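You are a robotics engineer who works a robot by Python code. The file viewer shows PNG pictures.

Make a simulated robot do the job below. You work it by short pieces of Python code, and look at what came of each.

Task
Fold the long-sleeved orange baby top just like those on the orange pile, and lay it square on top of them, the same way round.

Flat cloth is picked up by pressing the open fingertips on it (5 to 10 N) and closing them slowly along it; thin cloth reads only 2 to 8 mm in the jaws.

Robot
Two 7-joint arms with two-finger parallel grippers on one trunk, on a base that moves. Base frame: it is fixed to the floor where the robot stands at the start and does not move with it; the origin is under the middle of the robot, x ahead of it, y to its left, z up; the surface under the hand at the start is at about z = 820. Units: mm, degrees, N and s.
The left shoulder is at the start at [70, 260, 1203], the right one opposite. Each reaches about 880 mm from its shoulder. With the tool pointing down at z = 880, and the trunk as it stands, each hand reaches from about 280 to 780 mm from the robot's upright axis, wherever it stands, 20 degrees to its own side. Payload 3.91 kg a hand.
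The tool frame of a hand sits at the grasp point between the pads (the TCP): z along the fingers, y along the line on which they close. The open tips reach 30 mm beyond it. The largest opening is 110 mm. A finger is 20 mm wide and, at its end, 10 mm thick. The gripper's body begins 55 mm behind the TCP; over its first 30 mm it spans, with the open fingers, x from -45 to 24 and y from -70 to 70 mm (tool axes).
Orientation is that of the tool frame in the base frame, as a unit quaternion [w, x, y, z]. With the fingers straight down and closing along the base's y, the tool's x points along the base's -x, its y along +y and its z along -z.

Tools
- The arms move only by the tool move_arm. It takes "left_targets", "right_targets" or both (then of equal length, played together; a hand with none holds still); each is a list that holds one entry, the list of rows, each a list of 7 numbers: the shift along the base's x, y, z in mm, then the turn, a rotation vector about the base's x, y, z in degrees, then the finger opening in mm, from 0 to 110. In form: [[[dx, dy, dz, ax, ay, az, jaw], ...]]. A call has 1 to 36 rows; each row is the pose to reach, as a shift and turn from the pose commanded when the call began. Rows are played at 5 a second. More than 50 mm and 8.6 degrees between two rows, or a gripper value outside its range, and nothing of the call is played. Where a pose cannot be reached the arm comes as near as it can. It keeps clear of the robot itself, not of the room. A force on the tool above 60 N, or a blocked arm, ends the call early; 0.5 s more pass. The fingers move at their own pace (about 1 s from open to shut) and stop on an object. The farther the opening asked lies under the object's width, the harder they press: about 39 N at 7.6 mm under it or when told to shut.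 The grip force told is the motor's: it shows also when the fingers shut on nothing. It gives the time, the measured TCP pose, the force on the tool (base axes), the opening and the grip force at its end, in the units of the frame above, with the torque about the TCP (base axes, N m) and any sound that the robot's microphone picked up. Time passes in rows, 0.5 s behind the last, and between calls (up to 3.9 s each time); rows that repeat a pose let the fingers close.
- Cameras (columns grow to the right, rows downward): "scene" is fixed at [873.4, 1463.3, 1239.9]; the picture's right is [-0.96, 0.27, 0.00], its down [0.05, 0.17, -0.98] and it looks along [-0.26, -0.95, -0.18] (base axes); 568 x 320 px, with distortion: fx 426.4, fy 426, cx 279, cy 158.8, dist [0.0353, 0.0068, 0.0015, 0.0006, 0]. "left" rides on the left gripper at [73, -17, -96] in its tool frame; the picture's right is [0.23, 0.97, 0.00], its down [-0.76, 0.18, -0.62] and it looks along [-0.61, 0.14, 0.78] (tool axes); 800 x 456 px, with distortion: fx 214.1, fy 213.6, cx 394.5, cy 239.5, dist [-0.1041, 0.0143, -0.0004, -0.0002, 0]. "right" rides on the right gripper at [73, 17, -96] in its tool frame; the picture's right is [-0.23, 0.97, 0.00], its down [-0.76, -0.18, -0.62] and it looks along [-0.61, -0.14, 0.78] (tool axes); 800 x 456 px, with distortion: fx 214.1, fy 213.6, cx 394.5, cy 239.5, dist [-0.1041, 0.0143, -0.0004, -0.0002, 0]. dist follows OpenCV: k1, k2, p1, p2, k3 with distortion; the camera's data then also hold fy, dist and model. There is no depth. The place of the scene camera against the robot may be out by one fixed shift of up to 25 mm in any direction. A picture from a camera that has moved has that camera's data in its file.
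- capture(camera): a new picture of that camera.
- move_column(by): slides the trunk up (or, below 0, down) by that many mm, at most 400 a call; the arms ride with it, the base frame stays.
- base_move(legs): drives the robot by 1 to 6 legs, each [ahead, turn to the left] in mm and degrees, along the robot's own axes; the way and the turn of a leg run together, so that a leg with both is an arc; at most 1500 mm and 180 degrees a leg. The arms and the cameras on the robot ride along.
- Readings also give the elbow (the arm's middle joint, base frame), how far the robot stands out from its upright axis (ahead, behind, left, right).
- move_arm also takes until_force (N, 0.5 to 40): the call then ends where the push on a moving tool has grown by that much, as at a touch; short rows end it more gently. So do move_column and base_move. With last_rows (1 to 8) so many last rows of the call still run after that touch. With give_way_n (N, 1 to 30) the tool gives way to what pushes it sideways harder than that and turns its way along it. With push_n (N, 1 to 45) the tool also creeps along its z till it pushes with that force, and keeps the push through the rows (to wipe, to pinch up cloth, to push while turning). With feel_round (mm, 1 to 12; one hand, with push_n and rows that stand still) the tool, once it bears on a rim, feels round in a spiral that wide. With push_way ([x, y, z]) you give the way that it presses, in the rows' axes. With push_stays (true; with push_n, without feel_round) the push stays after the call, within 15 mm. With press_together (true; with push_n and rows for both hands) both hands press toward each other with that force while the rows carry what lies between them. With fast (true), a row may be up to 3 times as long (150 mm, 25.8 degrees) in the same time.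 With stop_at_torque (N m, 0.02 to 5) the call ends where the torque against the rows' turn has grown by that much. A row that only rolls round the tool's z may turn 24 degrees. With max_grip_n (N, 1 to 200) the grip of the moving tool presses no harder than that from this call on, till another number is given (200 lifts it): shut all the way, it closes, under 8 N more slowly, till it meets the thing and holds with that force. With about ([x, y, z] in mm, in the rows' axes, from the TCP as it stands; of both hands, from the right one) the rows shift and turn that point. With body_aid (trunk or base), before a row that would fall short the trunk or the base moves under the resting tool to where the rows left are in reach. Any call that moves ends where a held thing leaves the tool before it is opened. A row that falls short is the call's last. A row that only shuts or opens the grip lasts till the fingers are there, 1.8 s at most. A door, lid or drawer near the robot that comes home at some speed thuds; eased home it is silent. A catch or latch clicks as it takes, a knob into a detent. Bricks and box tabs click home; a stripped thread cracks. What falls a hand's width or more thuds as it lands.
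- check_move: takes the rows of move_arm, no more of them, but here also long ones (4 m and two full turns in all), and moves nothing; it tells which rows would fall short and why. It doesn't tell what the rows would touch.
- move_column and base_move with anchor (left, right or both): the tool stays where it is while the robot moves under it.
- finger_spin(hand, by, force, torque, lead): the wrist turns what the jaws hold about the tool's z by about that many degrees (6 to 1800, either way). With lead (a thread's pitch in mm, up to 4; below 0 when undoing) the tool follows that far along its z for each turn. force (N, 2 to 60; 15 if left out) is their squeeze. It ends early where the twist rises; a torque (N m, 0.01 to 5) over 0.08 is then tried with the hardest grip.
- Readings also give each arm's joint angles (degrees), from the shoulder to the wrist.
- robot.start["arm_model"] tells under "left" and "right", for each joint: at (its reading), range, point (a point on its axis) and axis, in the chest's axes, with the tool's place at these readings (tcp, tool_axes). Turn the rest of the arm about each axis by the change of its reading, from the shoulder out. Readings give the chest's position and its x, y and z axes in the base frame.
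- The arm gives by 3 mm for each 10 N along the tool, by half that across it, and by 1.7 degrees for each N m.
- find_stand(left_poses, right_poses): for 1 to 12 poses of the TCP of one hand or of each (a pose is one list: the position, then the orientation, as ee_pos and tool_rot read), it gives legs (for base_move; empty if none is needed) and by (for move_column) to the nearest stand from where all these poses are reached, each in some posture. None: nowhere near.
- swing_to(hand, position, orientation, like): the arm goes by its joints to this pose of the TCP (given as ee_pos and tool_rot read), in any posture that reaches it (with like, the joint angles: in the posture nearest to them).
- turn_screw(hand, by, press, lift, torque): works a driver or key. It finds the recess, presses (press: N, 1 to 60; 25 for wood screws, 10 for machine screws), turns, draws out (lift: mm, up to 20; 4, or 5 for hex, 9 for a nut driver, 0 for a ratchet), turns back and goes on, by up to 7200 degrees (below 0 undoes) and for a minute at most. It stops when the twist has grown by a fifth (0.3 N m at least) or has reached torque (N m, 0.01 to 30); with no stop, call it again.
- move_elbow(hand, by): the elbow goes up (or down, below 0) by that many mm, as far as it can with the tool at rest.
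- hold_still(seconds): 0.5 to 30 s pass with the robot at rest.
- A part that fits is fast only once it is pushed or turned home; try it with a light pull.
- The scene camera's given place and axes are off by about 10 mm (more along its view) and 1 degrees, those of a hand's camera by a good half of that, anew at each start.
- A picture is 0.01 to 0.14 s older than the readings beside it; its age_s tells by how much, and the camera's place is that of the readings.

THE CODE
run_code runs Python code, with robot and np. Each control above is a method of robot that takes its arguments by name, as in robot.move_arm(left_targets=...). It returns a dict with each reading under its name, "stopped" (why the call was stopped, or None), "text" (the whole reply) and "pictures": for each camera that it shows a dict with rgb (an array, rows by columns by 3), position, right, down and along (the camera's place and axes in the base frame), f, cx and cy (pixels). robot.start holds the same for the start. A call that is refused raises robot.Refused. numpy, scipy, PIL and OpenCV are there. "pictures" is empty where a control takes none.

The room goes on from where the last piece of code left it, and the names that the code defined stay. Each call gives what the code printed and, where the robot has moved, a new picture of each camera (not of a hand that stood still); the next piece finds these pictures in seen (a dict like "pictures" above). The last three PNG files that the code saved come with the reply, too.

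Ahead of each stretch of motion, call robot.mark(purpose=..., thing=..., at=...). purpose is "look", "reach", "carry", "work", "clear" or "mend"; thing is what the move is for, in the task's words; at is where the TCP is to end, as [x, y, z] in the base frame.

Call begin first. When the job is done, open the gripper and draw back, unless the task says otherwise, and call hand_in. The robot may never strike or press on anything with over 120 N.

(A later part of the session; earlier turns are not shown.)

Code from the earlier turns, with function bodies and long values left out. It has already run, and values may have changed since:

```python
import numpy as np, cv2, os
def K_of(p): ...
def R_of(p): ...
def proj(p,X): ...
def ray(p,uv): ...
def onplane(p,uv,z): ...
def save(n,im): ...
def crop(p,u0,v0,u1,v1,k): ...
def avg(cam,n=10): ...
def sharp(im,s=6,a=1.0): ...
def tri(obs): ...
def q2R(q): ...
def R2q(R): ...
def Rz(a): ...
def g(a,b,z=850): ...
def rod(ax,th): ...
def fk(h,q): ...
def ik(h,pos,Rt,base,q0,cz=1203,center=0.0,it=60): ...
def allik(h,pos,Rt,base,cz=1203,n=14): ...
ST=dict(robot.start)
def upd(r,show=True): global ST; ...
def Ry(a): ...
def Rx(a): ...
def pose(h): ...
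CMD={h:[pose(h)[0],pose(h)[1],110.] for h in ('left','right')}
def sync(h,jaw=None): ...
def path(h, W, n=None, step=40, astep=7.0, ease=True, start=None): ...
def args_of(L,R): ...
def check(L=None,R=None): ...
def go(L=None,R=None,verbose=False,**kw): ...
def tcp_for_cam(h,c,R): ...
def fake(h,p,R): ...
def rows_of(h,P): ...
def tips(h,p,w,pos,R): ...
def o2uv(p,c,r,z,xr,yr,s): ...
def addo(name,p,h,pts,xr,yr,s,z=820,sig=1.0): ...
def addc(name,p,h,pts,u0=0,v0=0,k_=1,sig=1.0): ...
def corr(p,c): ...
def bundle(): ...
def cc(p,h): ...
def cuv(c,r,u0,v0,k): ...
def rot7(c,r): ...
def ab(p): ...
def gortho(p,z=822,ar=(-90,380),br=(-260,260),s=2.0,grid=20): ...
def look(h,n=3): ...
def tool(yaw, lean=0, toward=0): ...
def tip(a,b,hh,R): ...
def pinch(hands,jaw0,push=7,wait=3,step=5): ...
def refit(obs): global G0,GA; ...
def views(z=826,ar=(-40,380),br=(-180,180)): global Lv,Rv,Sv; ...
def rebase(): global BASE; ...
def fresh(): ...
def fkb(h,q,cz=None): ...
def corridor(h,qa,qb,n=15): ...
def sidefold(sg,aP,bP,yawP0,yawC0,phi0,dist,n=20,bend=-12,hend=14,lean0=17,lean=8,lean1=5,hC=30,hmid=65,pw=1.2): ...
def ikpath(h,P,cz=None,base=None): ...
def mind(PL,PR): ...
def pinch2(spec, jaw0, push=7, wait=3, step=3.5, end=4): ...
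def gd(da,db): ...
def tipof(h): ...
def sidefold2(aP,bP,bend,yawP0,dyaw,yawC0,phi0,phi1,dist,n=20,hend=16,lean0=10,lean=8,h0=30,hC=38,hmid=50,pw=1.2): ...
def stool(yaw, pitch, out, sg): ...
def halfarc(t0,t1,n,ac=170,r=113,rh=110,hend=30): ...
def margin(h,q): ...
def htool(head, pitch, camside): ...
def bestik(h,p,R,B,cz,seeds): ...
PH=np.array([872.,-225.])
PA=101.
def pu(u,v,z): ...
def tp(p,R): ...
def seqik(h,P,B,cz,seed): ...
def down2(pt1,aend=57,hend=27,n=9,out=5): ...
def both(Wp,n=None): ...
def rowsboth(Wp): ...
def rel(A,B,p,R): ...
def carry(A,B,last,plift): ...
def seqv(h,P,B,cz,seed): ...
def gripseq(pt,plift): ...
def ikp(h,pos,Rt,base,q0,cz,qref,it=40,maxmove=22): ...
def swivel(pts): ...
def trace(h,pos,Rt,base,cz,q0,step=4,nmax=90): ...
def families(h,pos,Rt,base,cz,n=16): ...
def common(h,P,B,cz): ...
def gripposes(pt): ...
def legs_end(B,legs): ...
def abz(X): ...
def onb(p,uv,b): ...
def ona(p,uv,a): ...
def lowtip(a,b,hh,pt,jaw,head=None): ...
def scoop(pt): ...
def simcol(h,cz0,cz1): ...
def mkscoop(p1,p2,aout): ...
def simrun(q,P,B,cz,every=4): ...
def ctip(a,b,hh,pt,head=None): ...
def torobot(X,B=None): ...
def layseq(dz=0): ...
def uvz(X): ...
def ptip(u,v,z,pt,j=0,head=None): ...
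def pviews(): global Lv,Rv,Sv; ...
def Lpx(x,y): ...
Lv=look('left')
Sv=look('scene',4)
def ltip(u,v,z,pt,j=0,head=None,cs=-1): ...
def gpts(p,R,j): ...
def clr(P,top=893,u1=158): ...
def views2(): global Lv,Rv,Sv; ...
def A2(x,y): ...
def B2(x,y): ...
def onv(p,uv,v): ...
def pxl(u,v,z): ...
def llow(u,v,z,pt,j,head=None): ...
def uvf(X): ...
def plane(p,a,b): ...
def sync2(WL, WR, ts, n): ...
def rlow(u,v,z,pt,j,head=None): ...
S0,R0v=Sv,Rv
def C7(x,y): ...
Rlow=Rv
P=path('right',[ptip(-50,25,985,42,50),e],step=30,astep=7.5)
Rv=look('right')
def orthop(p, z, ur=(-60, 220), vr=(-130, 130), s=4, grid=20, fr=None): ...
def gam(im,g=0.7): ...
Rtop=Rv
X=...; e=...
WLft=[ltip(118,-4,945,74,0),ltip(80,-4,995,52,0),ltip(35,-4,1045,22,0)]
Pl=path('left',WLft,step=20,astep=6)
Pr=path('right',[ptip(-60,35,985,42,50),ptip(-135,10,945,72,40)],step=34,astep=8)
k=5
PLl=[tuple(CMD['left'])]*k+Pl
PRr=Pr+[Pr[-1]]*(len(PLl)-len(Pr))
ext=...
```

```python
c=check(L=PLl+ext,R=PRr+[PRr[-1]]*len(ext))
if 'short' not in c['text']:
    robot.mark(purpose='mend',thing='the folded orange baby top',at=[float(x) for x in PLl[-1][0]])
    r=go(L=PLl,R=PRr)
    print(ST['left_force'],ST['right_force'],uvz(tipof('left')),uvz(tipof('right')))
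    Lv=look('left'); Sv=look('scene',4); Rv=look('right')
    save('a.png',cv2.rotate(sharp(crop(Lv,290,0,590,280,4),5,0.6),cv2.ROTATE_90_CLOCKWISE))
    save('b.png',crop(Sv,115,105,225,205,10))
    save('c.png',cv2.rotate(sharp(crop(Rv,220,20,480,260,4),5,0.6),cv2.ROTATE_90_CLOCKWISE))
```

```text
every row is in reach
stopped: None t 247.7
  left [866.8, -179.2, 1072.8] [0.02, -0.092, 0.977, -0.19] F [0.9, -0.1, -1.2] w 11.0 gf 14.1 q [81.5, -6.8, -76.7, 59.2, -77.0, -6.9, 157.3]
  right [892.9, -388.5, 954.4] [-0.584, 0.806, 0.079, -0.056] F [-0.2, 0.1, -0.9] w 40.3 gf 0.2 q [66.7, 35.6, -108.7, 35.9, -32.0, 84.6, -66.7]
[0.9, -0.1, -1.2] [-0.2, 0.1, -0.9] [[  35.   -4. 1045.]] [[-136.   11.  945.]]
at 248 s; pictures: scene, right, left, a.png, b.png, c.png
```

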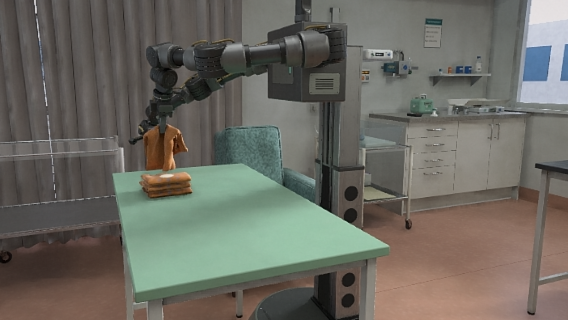

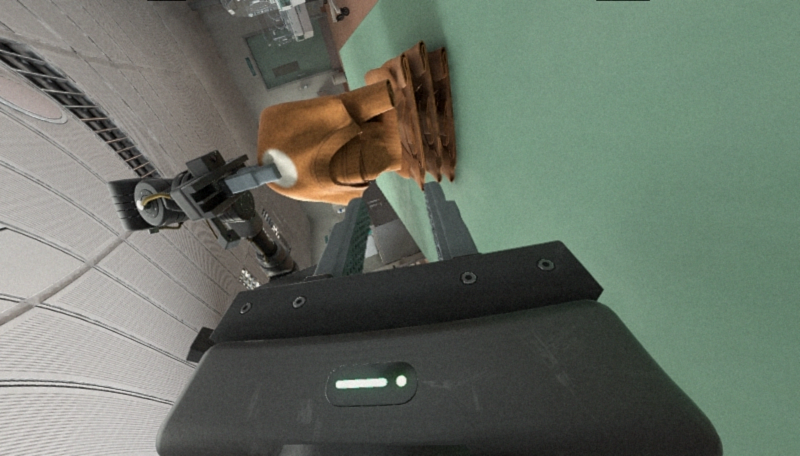

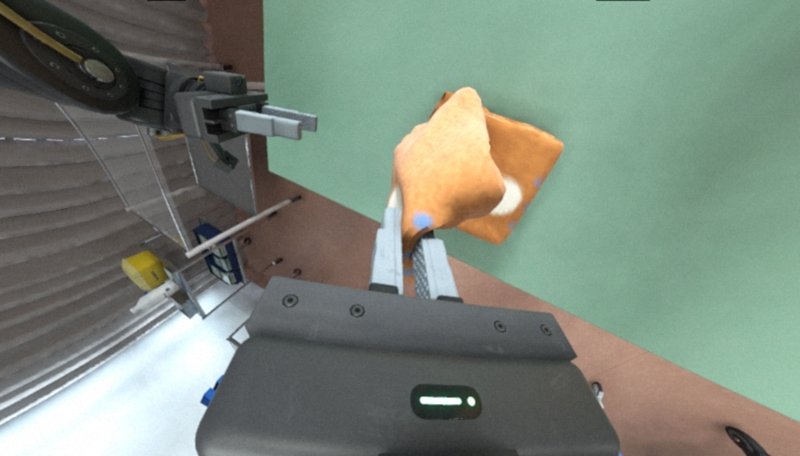

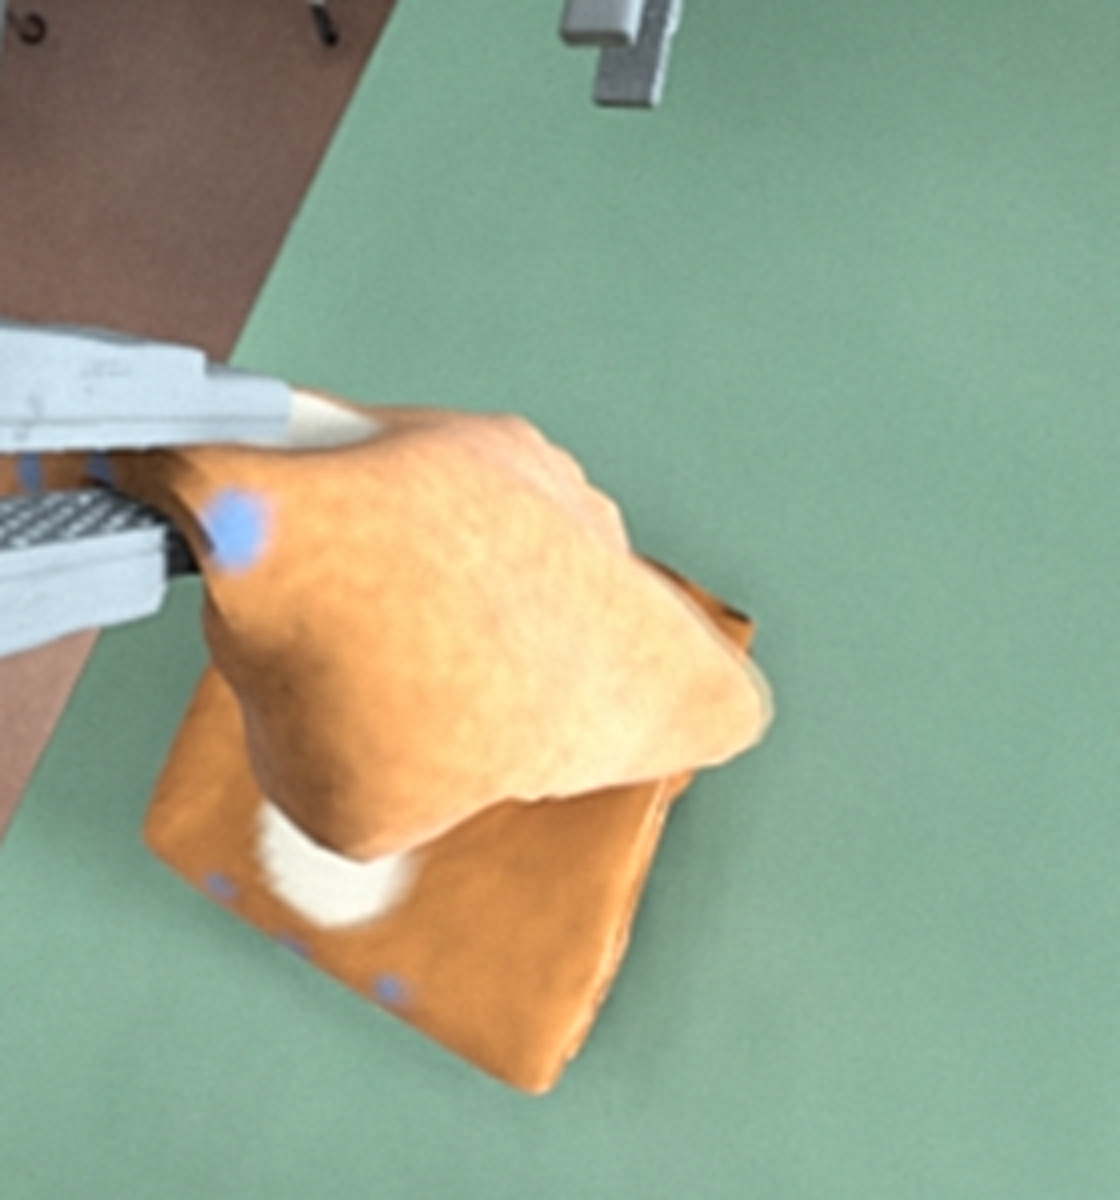

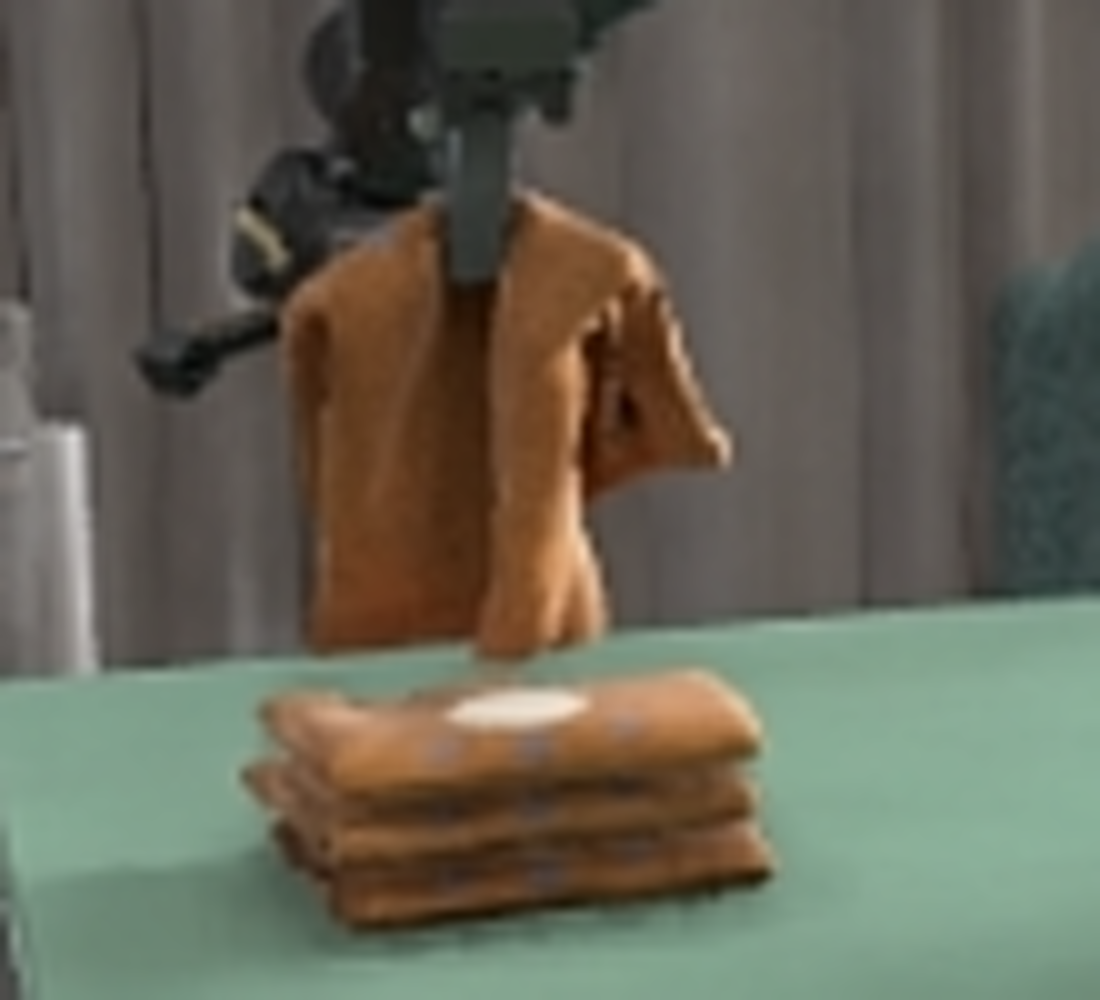

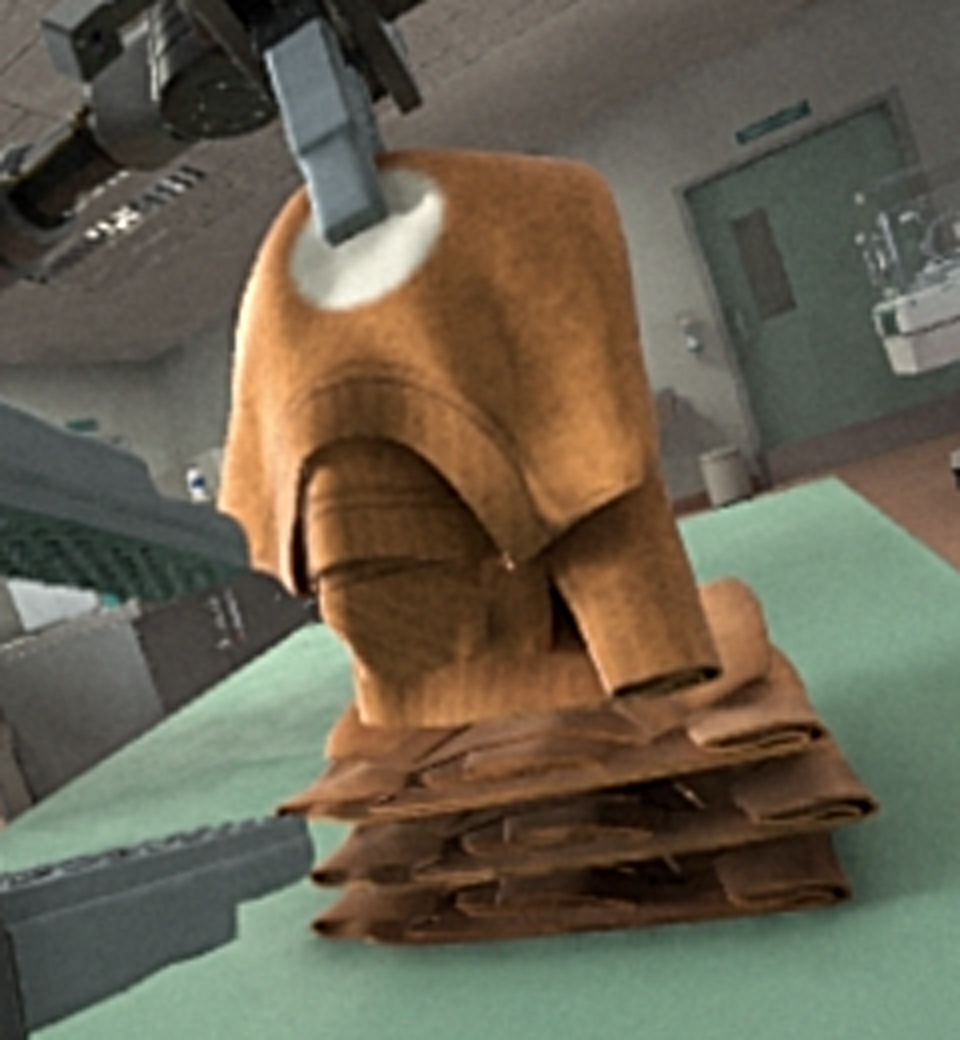

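```python
Lv=look('left',4); Sv=look('scene',10); Rv=look('right',4)
def C4(x,y): return (220+y/4-.5, 260-x/4-.5)
def B3(x,y): return cuv(x,y,115,105,10)
for nm,a,b in (('far hem corner',(718,672),(312,648)),('near crease hem',(362,722),(605,640)),('far top corner',(600,175),(290,310)),('near shoulder',(222,505),(728,458))):
    X,e=tri([(Rv,C4(*a)),(Sv,B3(*b))]); print(nm,uvz(X),e)
for nm,a,b in (('near top corner',(360,858),(640,270)),('near shoulder',(765,720),(728,458))):
    X,e=tri([(Lv,A2(*a)),(Sv,B3(*b))]); print(nm,uvz(X),e)
for u_ in (20,40,60,80):
    D=ray(Sv,[B3(485,655)])[0]; o=np.array(Sv['position']); n=pu(1,0,0)-pu(0,0,0); t=(u_-(o-pu(0,0,0))@n)/(D@n); print(uvz(o+t*D))
save('b.png',gam(sharp(crop(Sv,138,118,195,178,18),16,1.0),0.7))
save('c.png',gam(cv2.rotate(sharp(crop(Rv,330,60,420,200,9),9,0.7),cv2.ROTATE_90_CLOCKWISE)))
```

```text
far hem corner [[ -4. -61. 893.]] [array([ 0.1, -1.6]), array([ 0.4, -0.1])]
near crease hem [[ 20.  46. 893.]] [array([ 1.3, -1.9]), array([ 0.5, -0.6])]
far top corner [[  20.  -67. 1027.]] [array([0.5, 0.1]), array([-0.1, -0.1])]
near shoulder [[ 60.  86. 975.]] [array([ 5.2, -3.2]), array([ 0.3, -2.5])]
near top corner [[  85.   45. 1043.]] [array([ 3.5, -4.2]), array([-0.8, -0.1])]
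near shoulder [[ 38.  89. 962.]] [array([ 0.6, -1. ]), array([-0.2,  0. ])]
[[ 20.  -2. 889.]]
[[ 40.  -6. 893.]]
[[ 60. -10. 897.]]
[[ 80. -14. 901.]]
at 248 s; pictures: b.png, c.png
```

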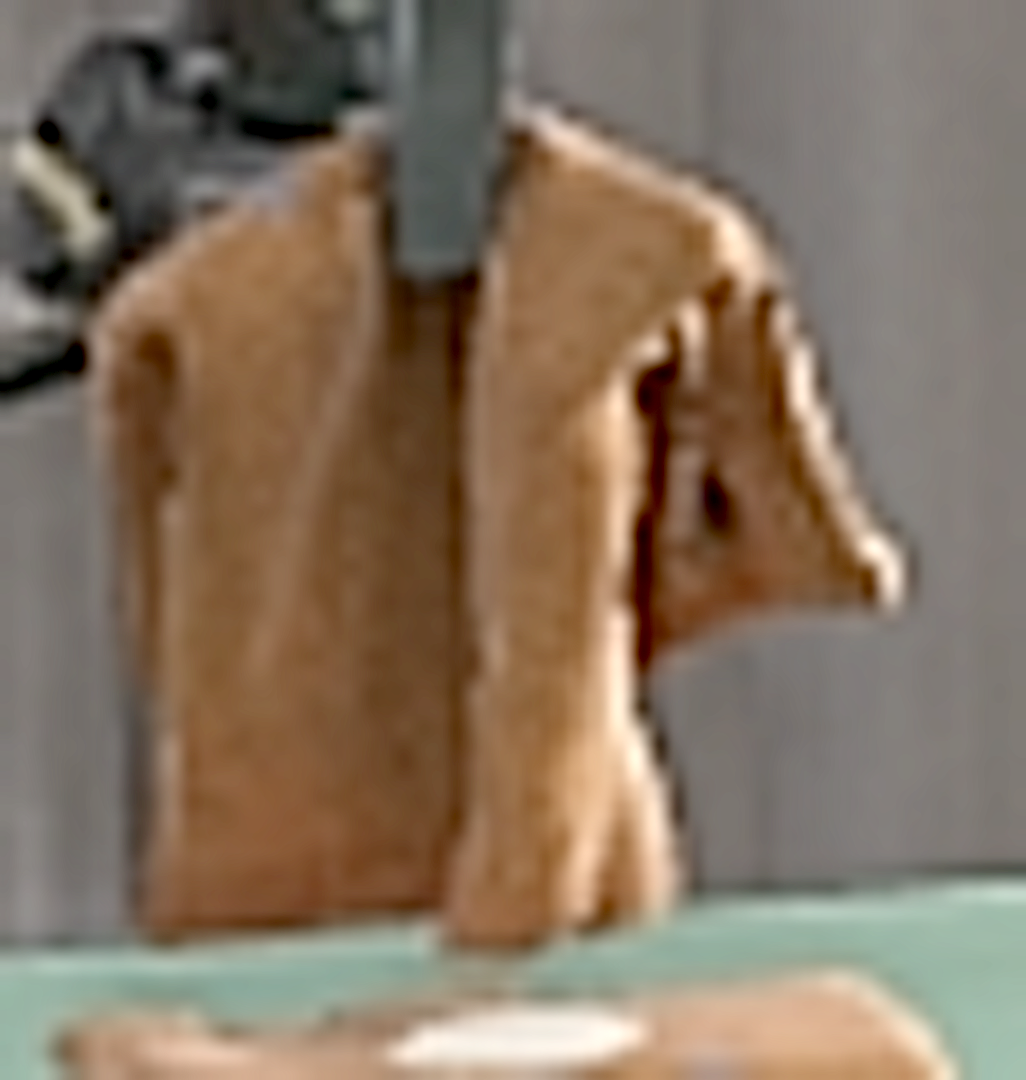

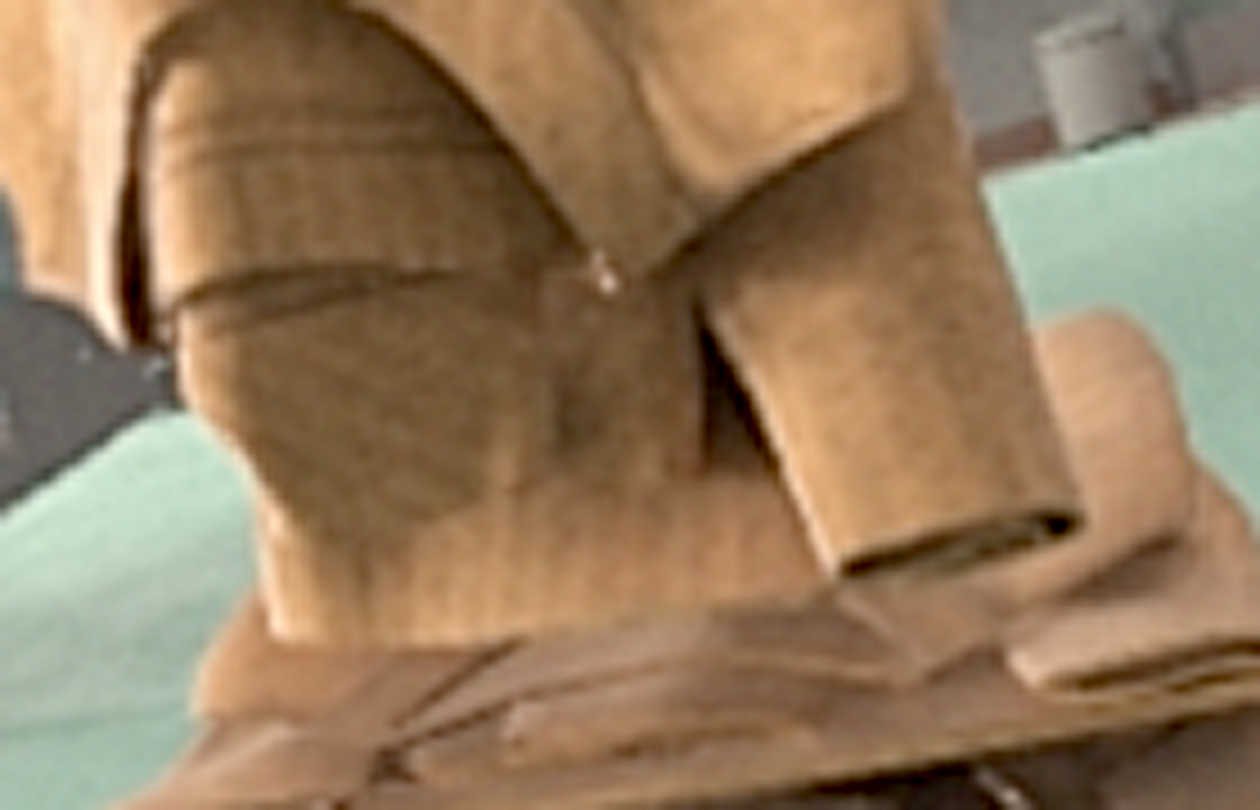

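```python
P=path('left',[ltip(30,10,1060,22,0),ltip(8,112,1056,22,0)],step=14)
print(len(P)); c=check(L=P)
ext=path('left',[ltip(8,112,985,22,0),ltip(20,100,985,22,0),ltip(20,-4,985,22,0)],start=P[-1],step=40)
c=check(L=P+ext)
if 'short' not in c['text']:
    robot.mark(purpose='mend',thing='the folded orange baby top',at=[float(x) for x in P[-1][0]])
    r=go(L=P)
    print(ST['left_force'],uvz(tipof('left')))
    Lv=look('left'); Sv=look('scene',8); Rv=look('right')
    save('a.png',cv2.rotate(sharp(crop(Lv,340,40,590,280,4),5,0.6),cv2.ROTATE_90_CLOCKWISE))
    save('b.png',gam(sharp(crop(Sv,130,105,230,205,10),9,0.8),0.8))
    save('c.png',cv2.rotate(sharp(crop(Rv,220,20,480,280,4),5,0.6),cv2.ROTATE_90_CLOCKWISE))
```

```text
13
left hand would fall short: row 9, 10, 11, 12, 13 (row 9: joint 5, 7 at its end (1 is at the shoulder); short by 4.0 mm and 0.0 degrees; another posture of the arm reaches the last pose; with body_aid the robot looks for a place from which the rows are in reach)
left hand would fall short: row 9, 10, 11, 12, 13, 14 (row 9: joint 5, 7 at its end (1 is at the shoulder); short by 4.0 mm and 0.0 degrees; another posture of the arm reaches the last pose; with body_aid the robot looks for a place from which the rows are in reach)
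at 248 s; pictures: scene
```

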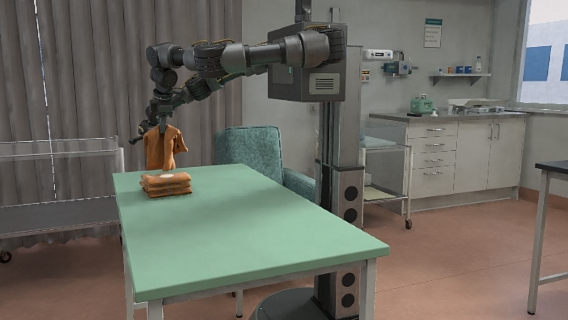

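```python
print(robot.start['arm_model']['left']['range'])
import io,contextlib
def qcheck(L=None,R=None):
    return robot.check_move(**args_of(L,R))['text']
for pt_,dh in ((22,15),(22,-15),(32,0),(32,15),(40,0),(40,15),(32,25)):
    hd=PA-180+dh
    P=path('left',[ltip(30,10,1060,22+(pt_-22)*0.3,0,head=PA-180+dh*0.2),ltip(12,110,1056,pt_,0,head=hd)],step=25)
    ext=path('left',[ltip(12,110,985,pt_,0,head=hd),ltip(24,100,985,pt_,0,head=hd),ltip(24,-4,985,pt_,0)],start=P[-1],step=40)
    print(pt_,dh,len(P),len(ext),qcheck(L=P+ext)[:170])
```

```text
[[-66.0, 170.0], [-23.0, 147.0], [-147.0, 147.0], [2.0, 144.0], [-84.0, 84.0], [-115.0, 115.0], [-172.0, 172.0]]
22 15 8 8 left hand would fall short: row 4, 5, 6, 7, 8, 9, 10, 11, 12, 13 (row 4: joint 5, 7 at its end (1 is at the shoulder); short by 10.0 mm and 1.0 degrees; another posture o
22 -15 8 7 every row is in reach
32 0 8 7 left hand would fall short: row 7, 8 (row 7: joint 5, 7 at its end (1 is at the shoulder); short by 11.0 mm and 1.0 degrees; another posture of the arm reaches the last p
32 15 8 8 left hand would fall short: row 4, 5, 6, 7, 8, 9, 10, 11, 12 (row 4: joint 5, 7 at its end (1 is at the shoulder); short by 4.0 mm and 1.0 degrees; another posture of the
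40 0 8 7 every row is in reach
40 15 8 8 left hand would fall short: row 5, 6, 7, 8, 9 (row 5: joint 5, 7 at its end (1 is at the shoulder); short by 11.0 mm and 2.0 degrees; another posture of the arm reaches t
32 25 8 9 left hand would fall short: row 4, 5, 6, 7, 8, 9, 10, 11, 12, 13 (row 4: joint 5, 7 at its end (1 is at the shoulder); short by 19.0 mm and 4.0 degrees; another posture o
at 248 s; pictures: scene
```

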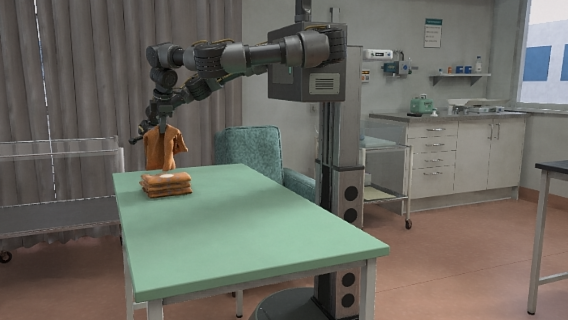

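```python
sel=None
for pt_,dh in ((28,-4),(32,-3),(30,-6),(35,-2),(35,-5),(40,0)):
    hd=PA-180+dh
    P=path('left',[ltip(32,10,1059,22+(pt_-22)*0.3,0,head=PA-180+dh*0.2),ltip(16,110,1050,pt_,0,head=hd)],step=14)
    ext=path('left',[ltip(16,110,980,pt_,0,head=hd),ltip(28,100,980,pt_,0,head=hd),ltip(28,-4,980,pt_,0)],start=P[-1],step=40)
    t=qcheck(L=P+ext); print(pt_,dh,len(P),len(ext),t[:120])
    if 'short' not in t: sel=(pt_,dh); break
if sel:
    robot.mark(purpose='mend',thing='the folded orange baby top',at=[float(x) for x in P[-1][0]])
    r=go(L=P)
    print(ST['left_force'],uvz(tipof('left')))
    Lv=look('left'); Sv=look('scene',8); Rv=look('right')
    save('a.png',cv2.rotate(sharp(crop(Lv,340,40,590,280,4),5,0.6),cv2.ROTATE_90_CLOCKWISE))
    save('b.png',gam(sharp(crop(Sv,130,105,230,205,10),9,0.8),0.8))
    save('c.png',cv2.rotate(sharp(crop(Rv,220,20,480,280,4),5,0.6),cv2.ROTATE_90_CLOCKWISE))
```

```text
28 -4 12 7 every row is in reach
stopped: None t 251.1
  left [760.2, -217.3, 1075.8] [0.015, -0.056, 0.969, -0.241] F [1.0, -0.1, -1.1] w 11.0 gf 14.5 q [70.5, -4.5, -67.1, 86.9, -83.6, -19.6, 172.3]
  right [893.1, -388.4, 954.0] [-0.585, 0.805, 0.079, -0.056] F [-0.3, -0.1, -1.3] w 40.3 gf 0.0 q [66.5, 35.3, -108.8, 35.3, -31.7, 84.9, -66.6]
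[1.0, -0.1, -1.1] [[  15.  109. 1049.]]
at 252 s; pictures: scene, left, a.png, b.png, c.png
```

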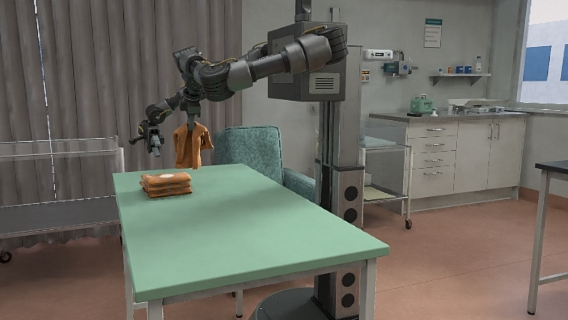

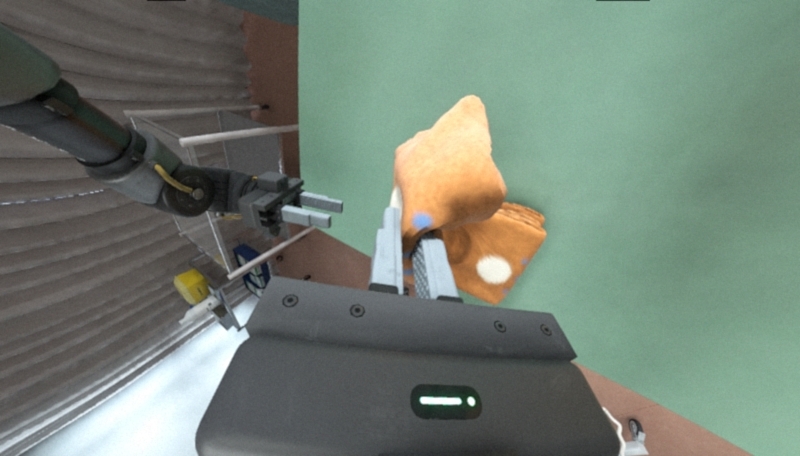

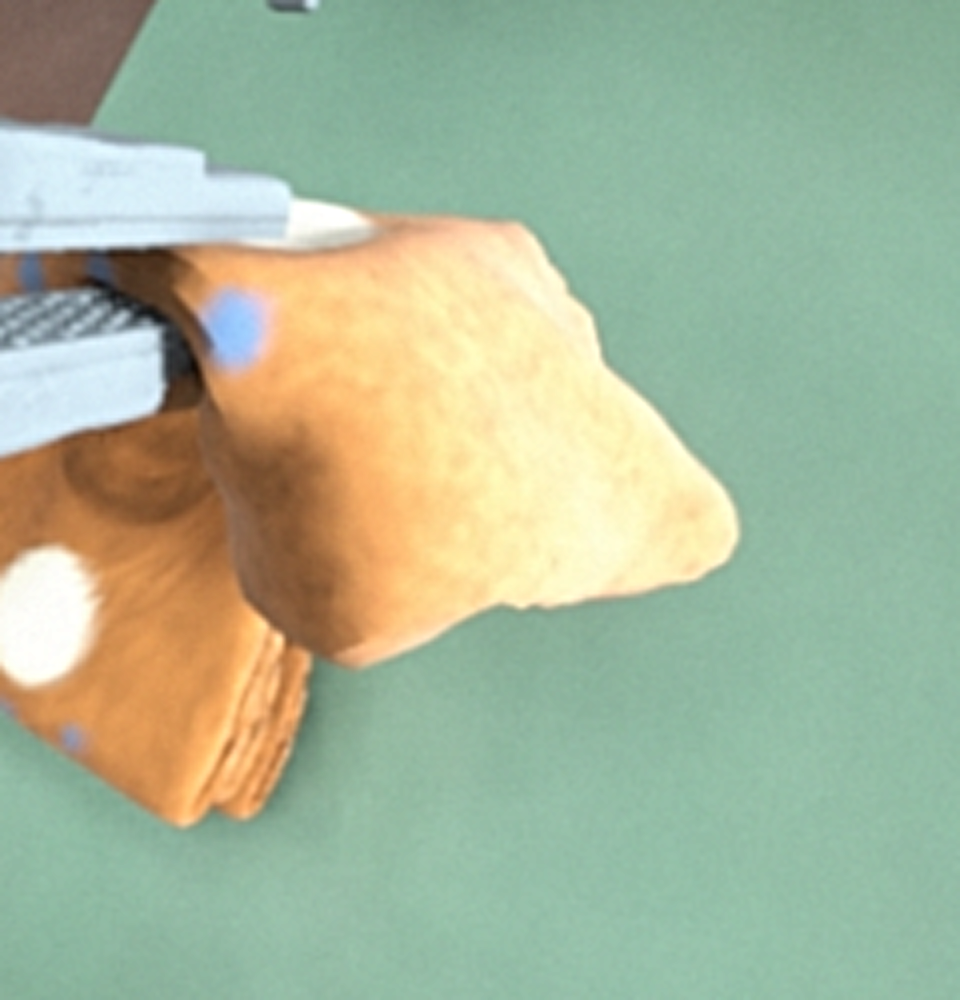

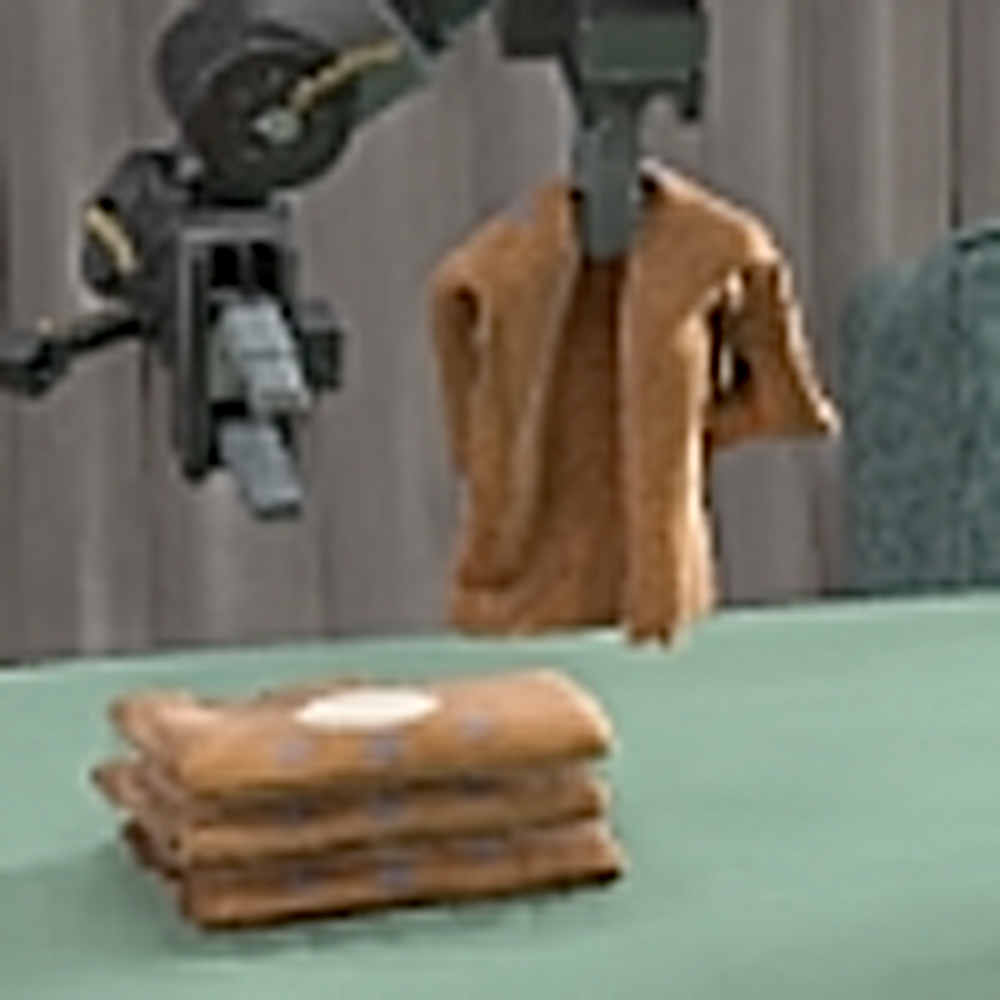

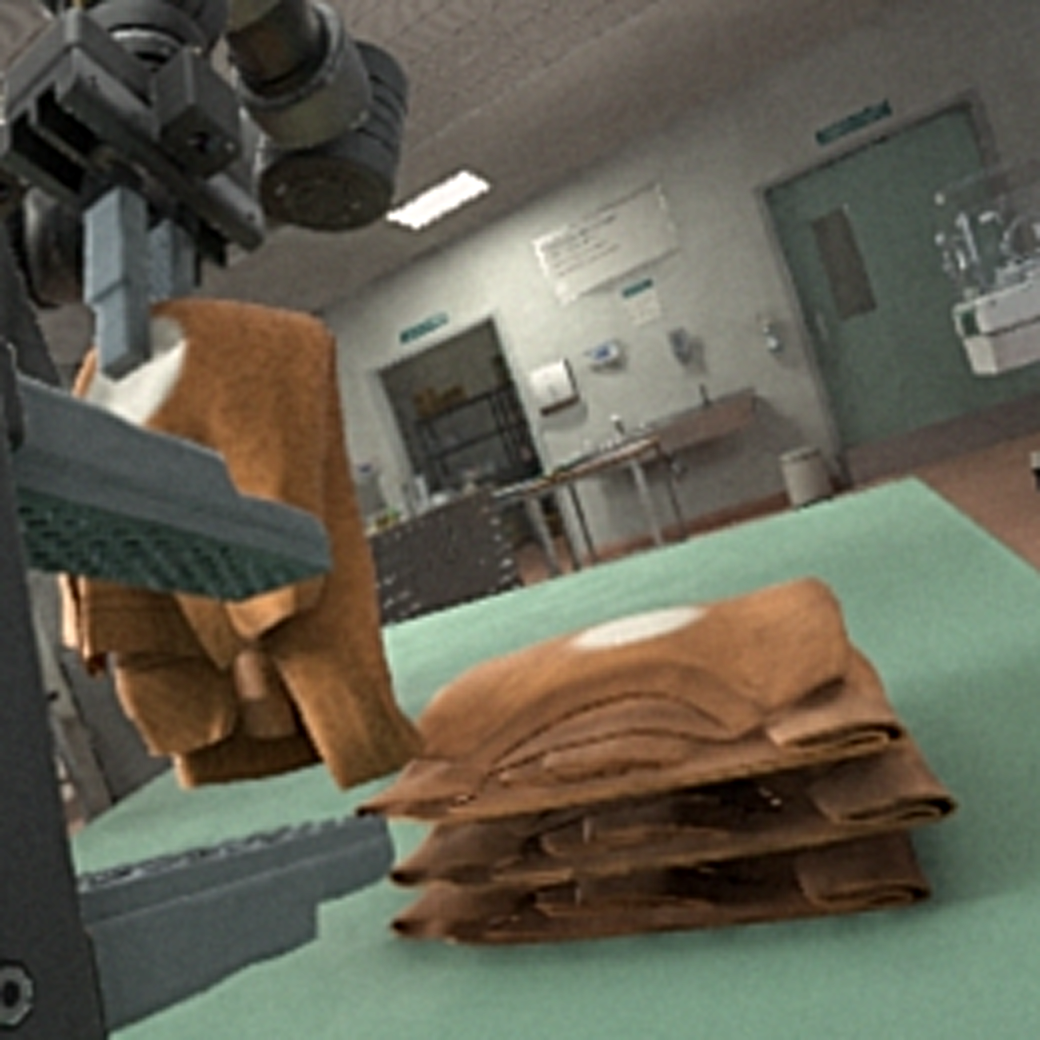

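```python
def C5(x,y): return (220+y/4-.5, 280-x/4-.5)
def B4(x,y): return cuv(x,y,130,105,10)
for nm,a,b in (('far hem corner',(420,750),(452,622)),('far flap inner',(340,788),(500,632)),('near crease hem',(182,785),(712,608)),('far top corner',(325,322),(435,275))):
    X,e=tri([(Rv,C5(*a)),(Sv,B4(*b))]); print(nm,uvz(X),e)
def onu(p,uv,u_):
    D=ray(p,[uv])[0]; o=np.array(p['position']); n=pu(1,0,0)-pu(0,0,0); t=(u_-(o-pu(0,0,0))@n)/(D@n); return uvz(o+t*D)[0].tolist()
for u_ in (20,40,60): print(onu(Sv,B4(630,640),u_),onu(Sv,B4(668,642),u_))
print('pile near hem corners',[uvz(onplane(Rv,[C5(*a)],z))[0].tolist() for a,z in (((358,810),872),((392,878),849),((392,930),826))])
print('pile far hem corners',[uvz(onplane(Rv,[C5(*a)],z))[0].tolist() for a,z in (((900,733),872),((955,805),849),((930,890),826))])
for nm,a,b in (('top far hem',(900,733),(110,712)),('mid far hem',(955,805),(92,775)),('bot far hem',(930,890),(122,833))):
    X,e=tri([(Rv,C5(*a)),(Sv,B4(*b))]); print(nm,uvz(X),e)
```

```text
far hem corner [[ -3.  48. 893.]] [array([ 0.3, -0.4]), array([ 0.1, -0.1])]
far flap inner [[-17.  72. 887.]] [array([ 1.8, -2.2]), array([ 0.5, -0.8])]
near crease hem [[  5. 152. 894.]] [array([ 1.5, -1.4]), array([ 0.3, -0.7])]
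far top corner [[  24.   41. 1035.]] [array([ 0.9, -0.2]), array([-0.1, -0.3])]
[20.0, 113.0, 884.0] [20.0, 128.0, 882.0]
[40.0, 107.0, 888.0] [40.0, 123.0, 886.0]
[60.0, 102.0, 892.0] [60.0, 117.0, 890.0]
pile near hem corners [[10.0, 85.0, 872.0], [-2.0, 75.0, 849.0], [3.0, 84.0, 826.0]]
pile far hem corners [[-5.0, -79.0, 872.0], [-3.0, -88.0, 849.0], [-4.0, -78.0, 826.0]]
top far hem [[ -1. -81. 870.]] [array([-0.1, -2.2]), array([ 0.5, -0.1])]
mid far hem [[  2. -90. 847.]] [array([-0.1, -1.7]), array([ 0.4, -0. ])]
bot far hem [[  2. -80. 823.]] [array([ 0. , -1.6]), array([ 0.4, -0. ])]
at 252 s; pictures: none, as the robot has not moved
```

```python
hd=PA-180-4
for u0,pt_ in ((0,28),(0,32),(0,36)):
    P=path('left',[ltip(u0+2,101,1036,pt_,0,head=hd),ltip(u0,98,1003,pt_,0,head=hd),ltip(u0+3,82,995,pt_,0,head=hd),ltip(u0+7,30,995,pt_-2,0,head=hd+2),ltip(u0+9,-20,995,26,0)],step=11)
    t=qcheck(L=P); print(u0,pt_,len(P),t[:150])
    if 'short' not in t: break
if 'short' not in t:
    robot.mark(purpose='mend',thing='the near hem corner of the orange baby top',at=[float(x) for x in P[-1][0]])
    r=go(L=P)
    print(ST['left_force'],uvz(tipof('left')))
    def views3():
        global Lv,Sv,Rv
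        Lv=look('left'); Sv=look('scene',8); Rv=look('right')
        save('a.png',cv2.rotate(sharp(crop(Lv,340,40,590,280,4),5,0.6),cv2.ROTATE_90_CLOCKWISE))
        save('b.png',gam(sharp(crop(Sv,120,115,220,205,10),9,0.8),0.8))
        save('c.png',gam(cv2.rotate(sharp(crop(Rv,290,30,470,230,6),6,0.6),cv2.ROTATE_90_CLOCKWISE),0.85))
    views3()
```

```text
0 28 21 every row is in reach
stopped: None t 257.0
  left [887.1, -199.7, 1022.3] [0.021, -0.094, 0.97, -0.221] F [0.7, -0.1, -1.4] w 11.0 gf 14.7 q [77.2, -10.4, -79.2, 47.3, -68.2, -5.0, 147.6]
  right [893.1, -388.5, 954.2] [-0.585, 0.805, 0.079, -0.056] F [-0.3, -0.5, -0.9] w 40.3 gf 0.1 q [66.7, 35.5, -108.7, 35.8, -32.0, 84.6, -66.7]
[0.7, -0.1, -1.4] [[  9. -20. 995.]]
at 257 s; pictures: scene, left, a.png, b.png, c.png
```

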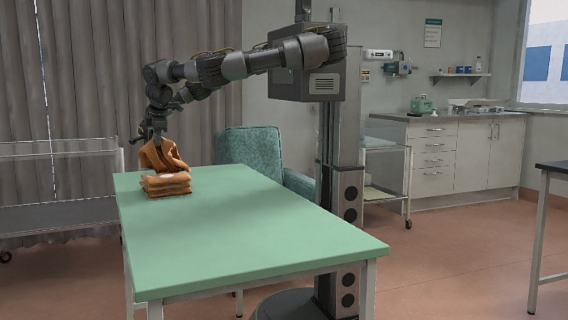

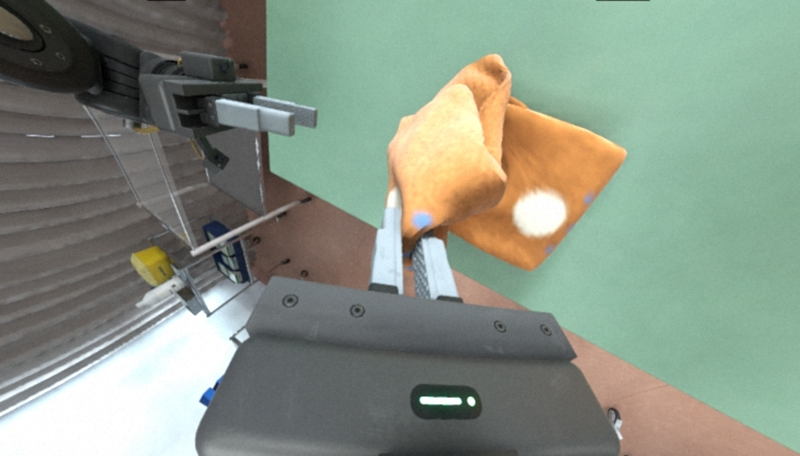

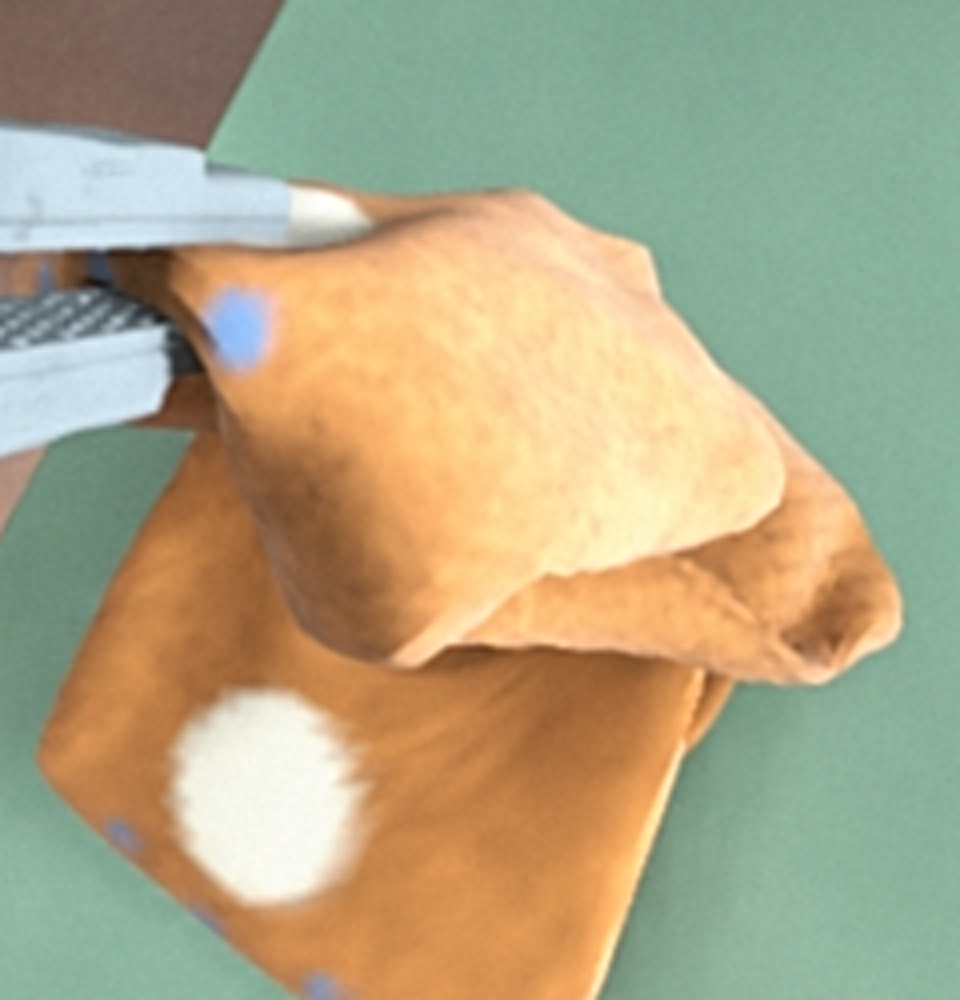

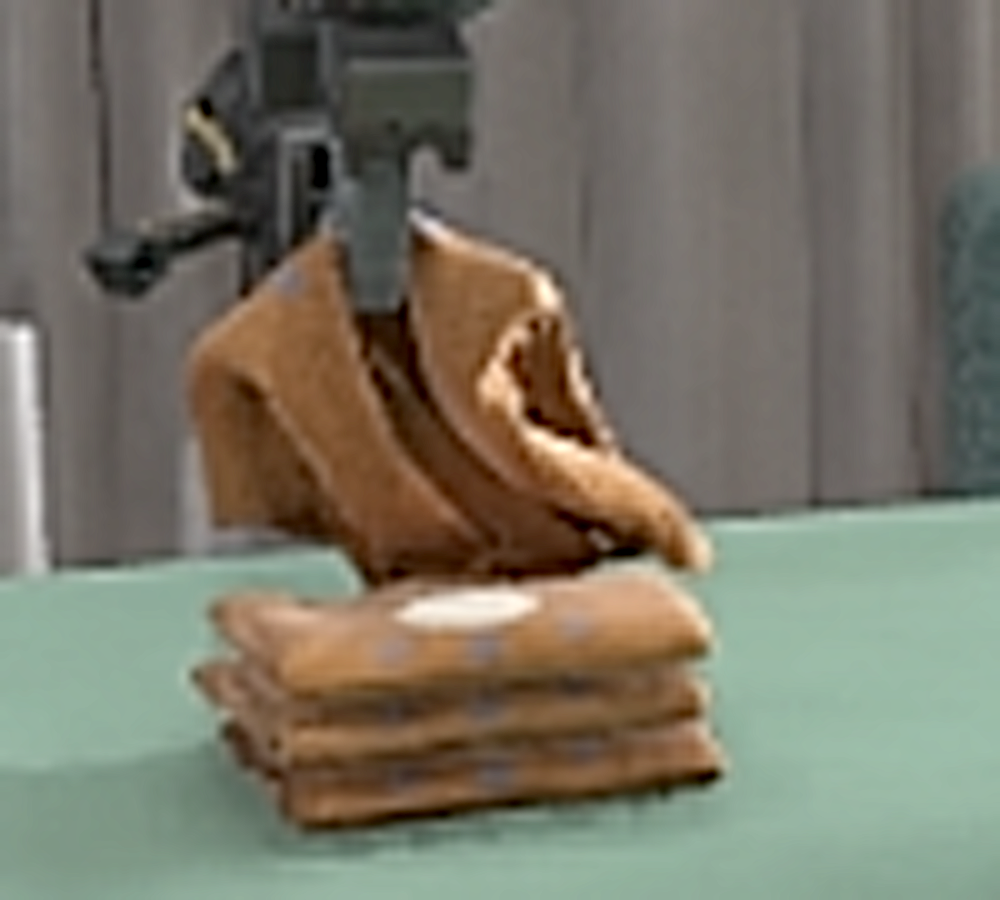

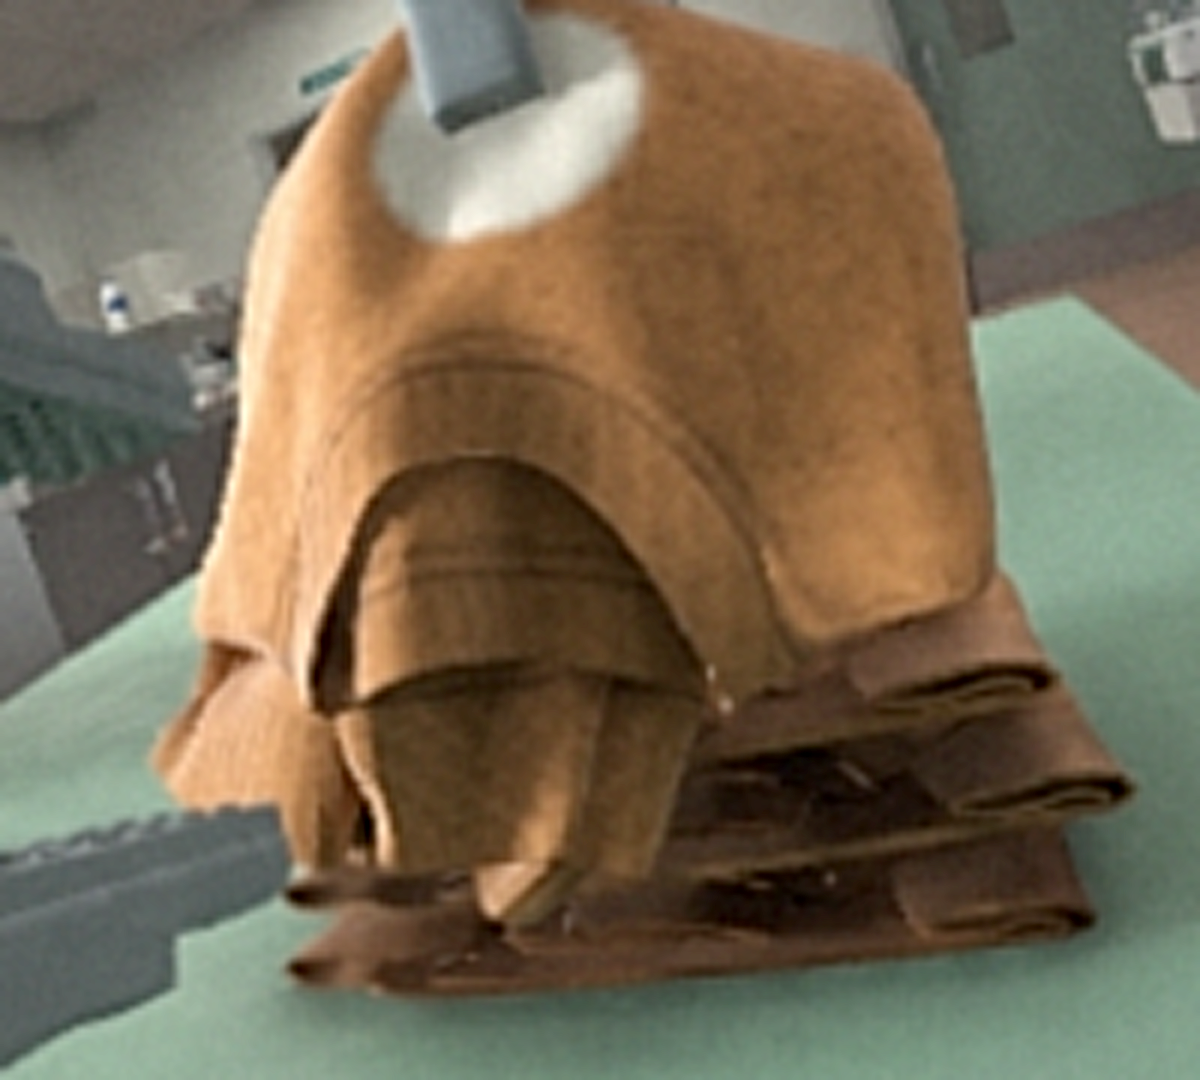

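```python
def C6(x,y): return (290+y/6-.5, 230-x/6-.5)
def B5(x,y): return cuv(x,y,120,115,10)
X,e=tri([(Rv,C6(155,760)),(Lv,(340+620/4-.5,280-895/4-.5))]); print('near wing tip',uvz(X),e)
print(onu(Sv,B5(708,555),0),onu(Sv,B5(370,580),-5),onu(Rv,C6(500,922),-15),onu(Rv,C6(580,880),-15))
P=path('left',[ltip(5,-58,994,22,0)],step=8)
t=qcheck(L=P); print(len(P),t[:150])
if 'short' not in t:
    robot.mark(purpose='mend',thing='the near hem corner of the orange baby top',at=[float(x) for x in P[-1][0]])
    r=go(L=P)
    print(ST['left_force'],uvz(tipof('left')))
    views3()
```

```text
near wing tip [[ 13. 104. 884.]] [array([-0.1, -0.5]), array([-0.1, -1. ])]
[0.0, 109.0, 874.0] [-5.0, -23.0, 876.0] [-15.0, 24.0, 844.0] [-15.0, 6.0, 851.0]
8 every row is in reach
stopped: None t 259.5
  left [925.8, -198.3, 1022.3] [0.02, -0.093, 0.977, -0.19] F [0.6, -0.4, -1.4] w 11.0 gf 14.4 q [85.4, -23.4, -111.9, 23.1, -57.4, 28.1, 152.3]
  right [893.1, -388.4, 954.2] [-0.585, 0.805, 0.079, -0.056] F [-0.2, -0.3, -1.4] w 40.3 gf 0.0 q [66.6, 35.3, -108.8, 35.4, -31.7, 84.9, -66.6]
[0.6, -0.4, -1.4] [[  5. -58. 994.]]
at 261 s; pictures: scene, left, a.png, b.png, c.png
```

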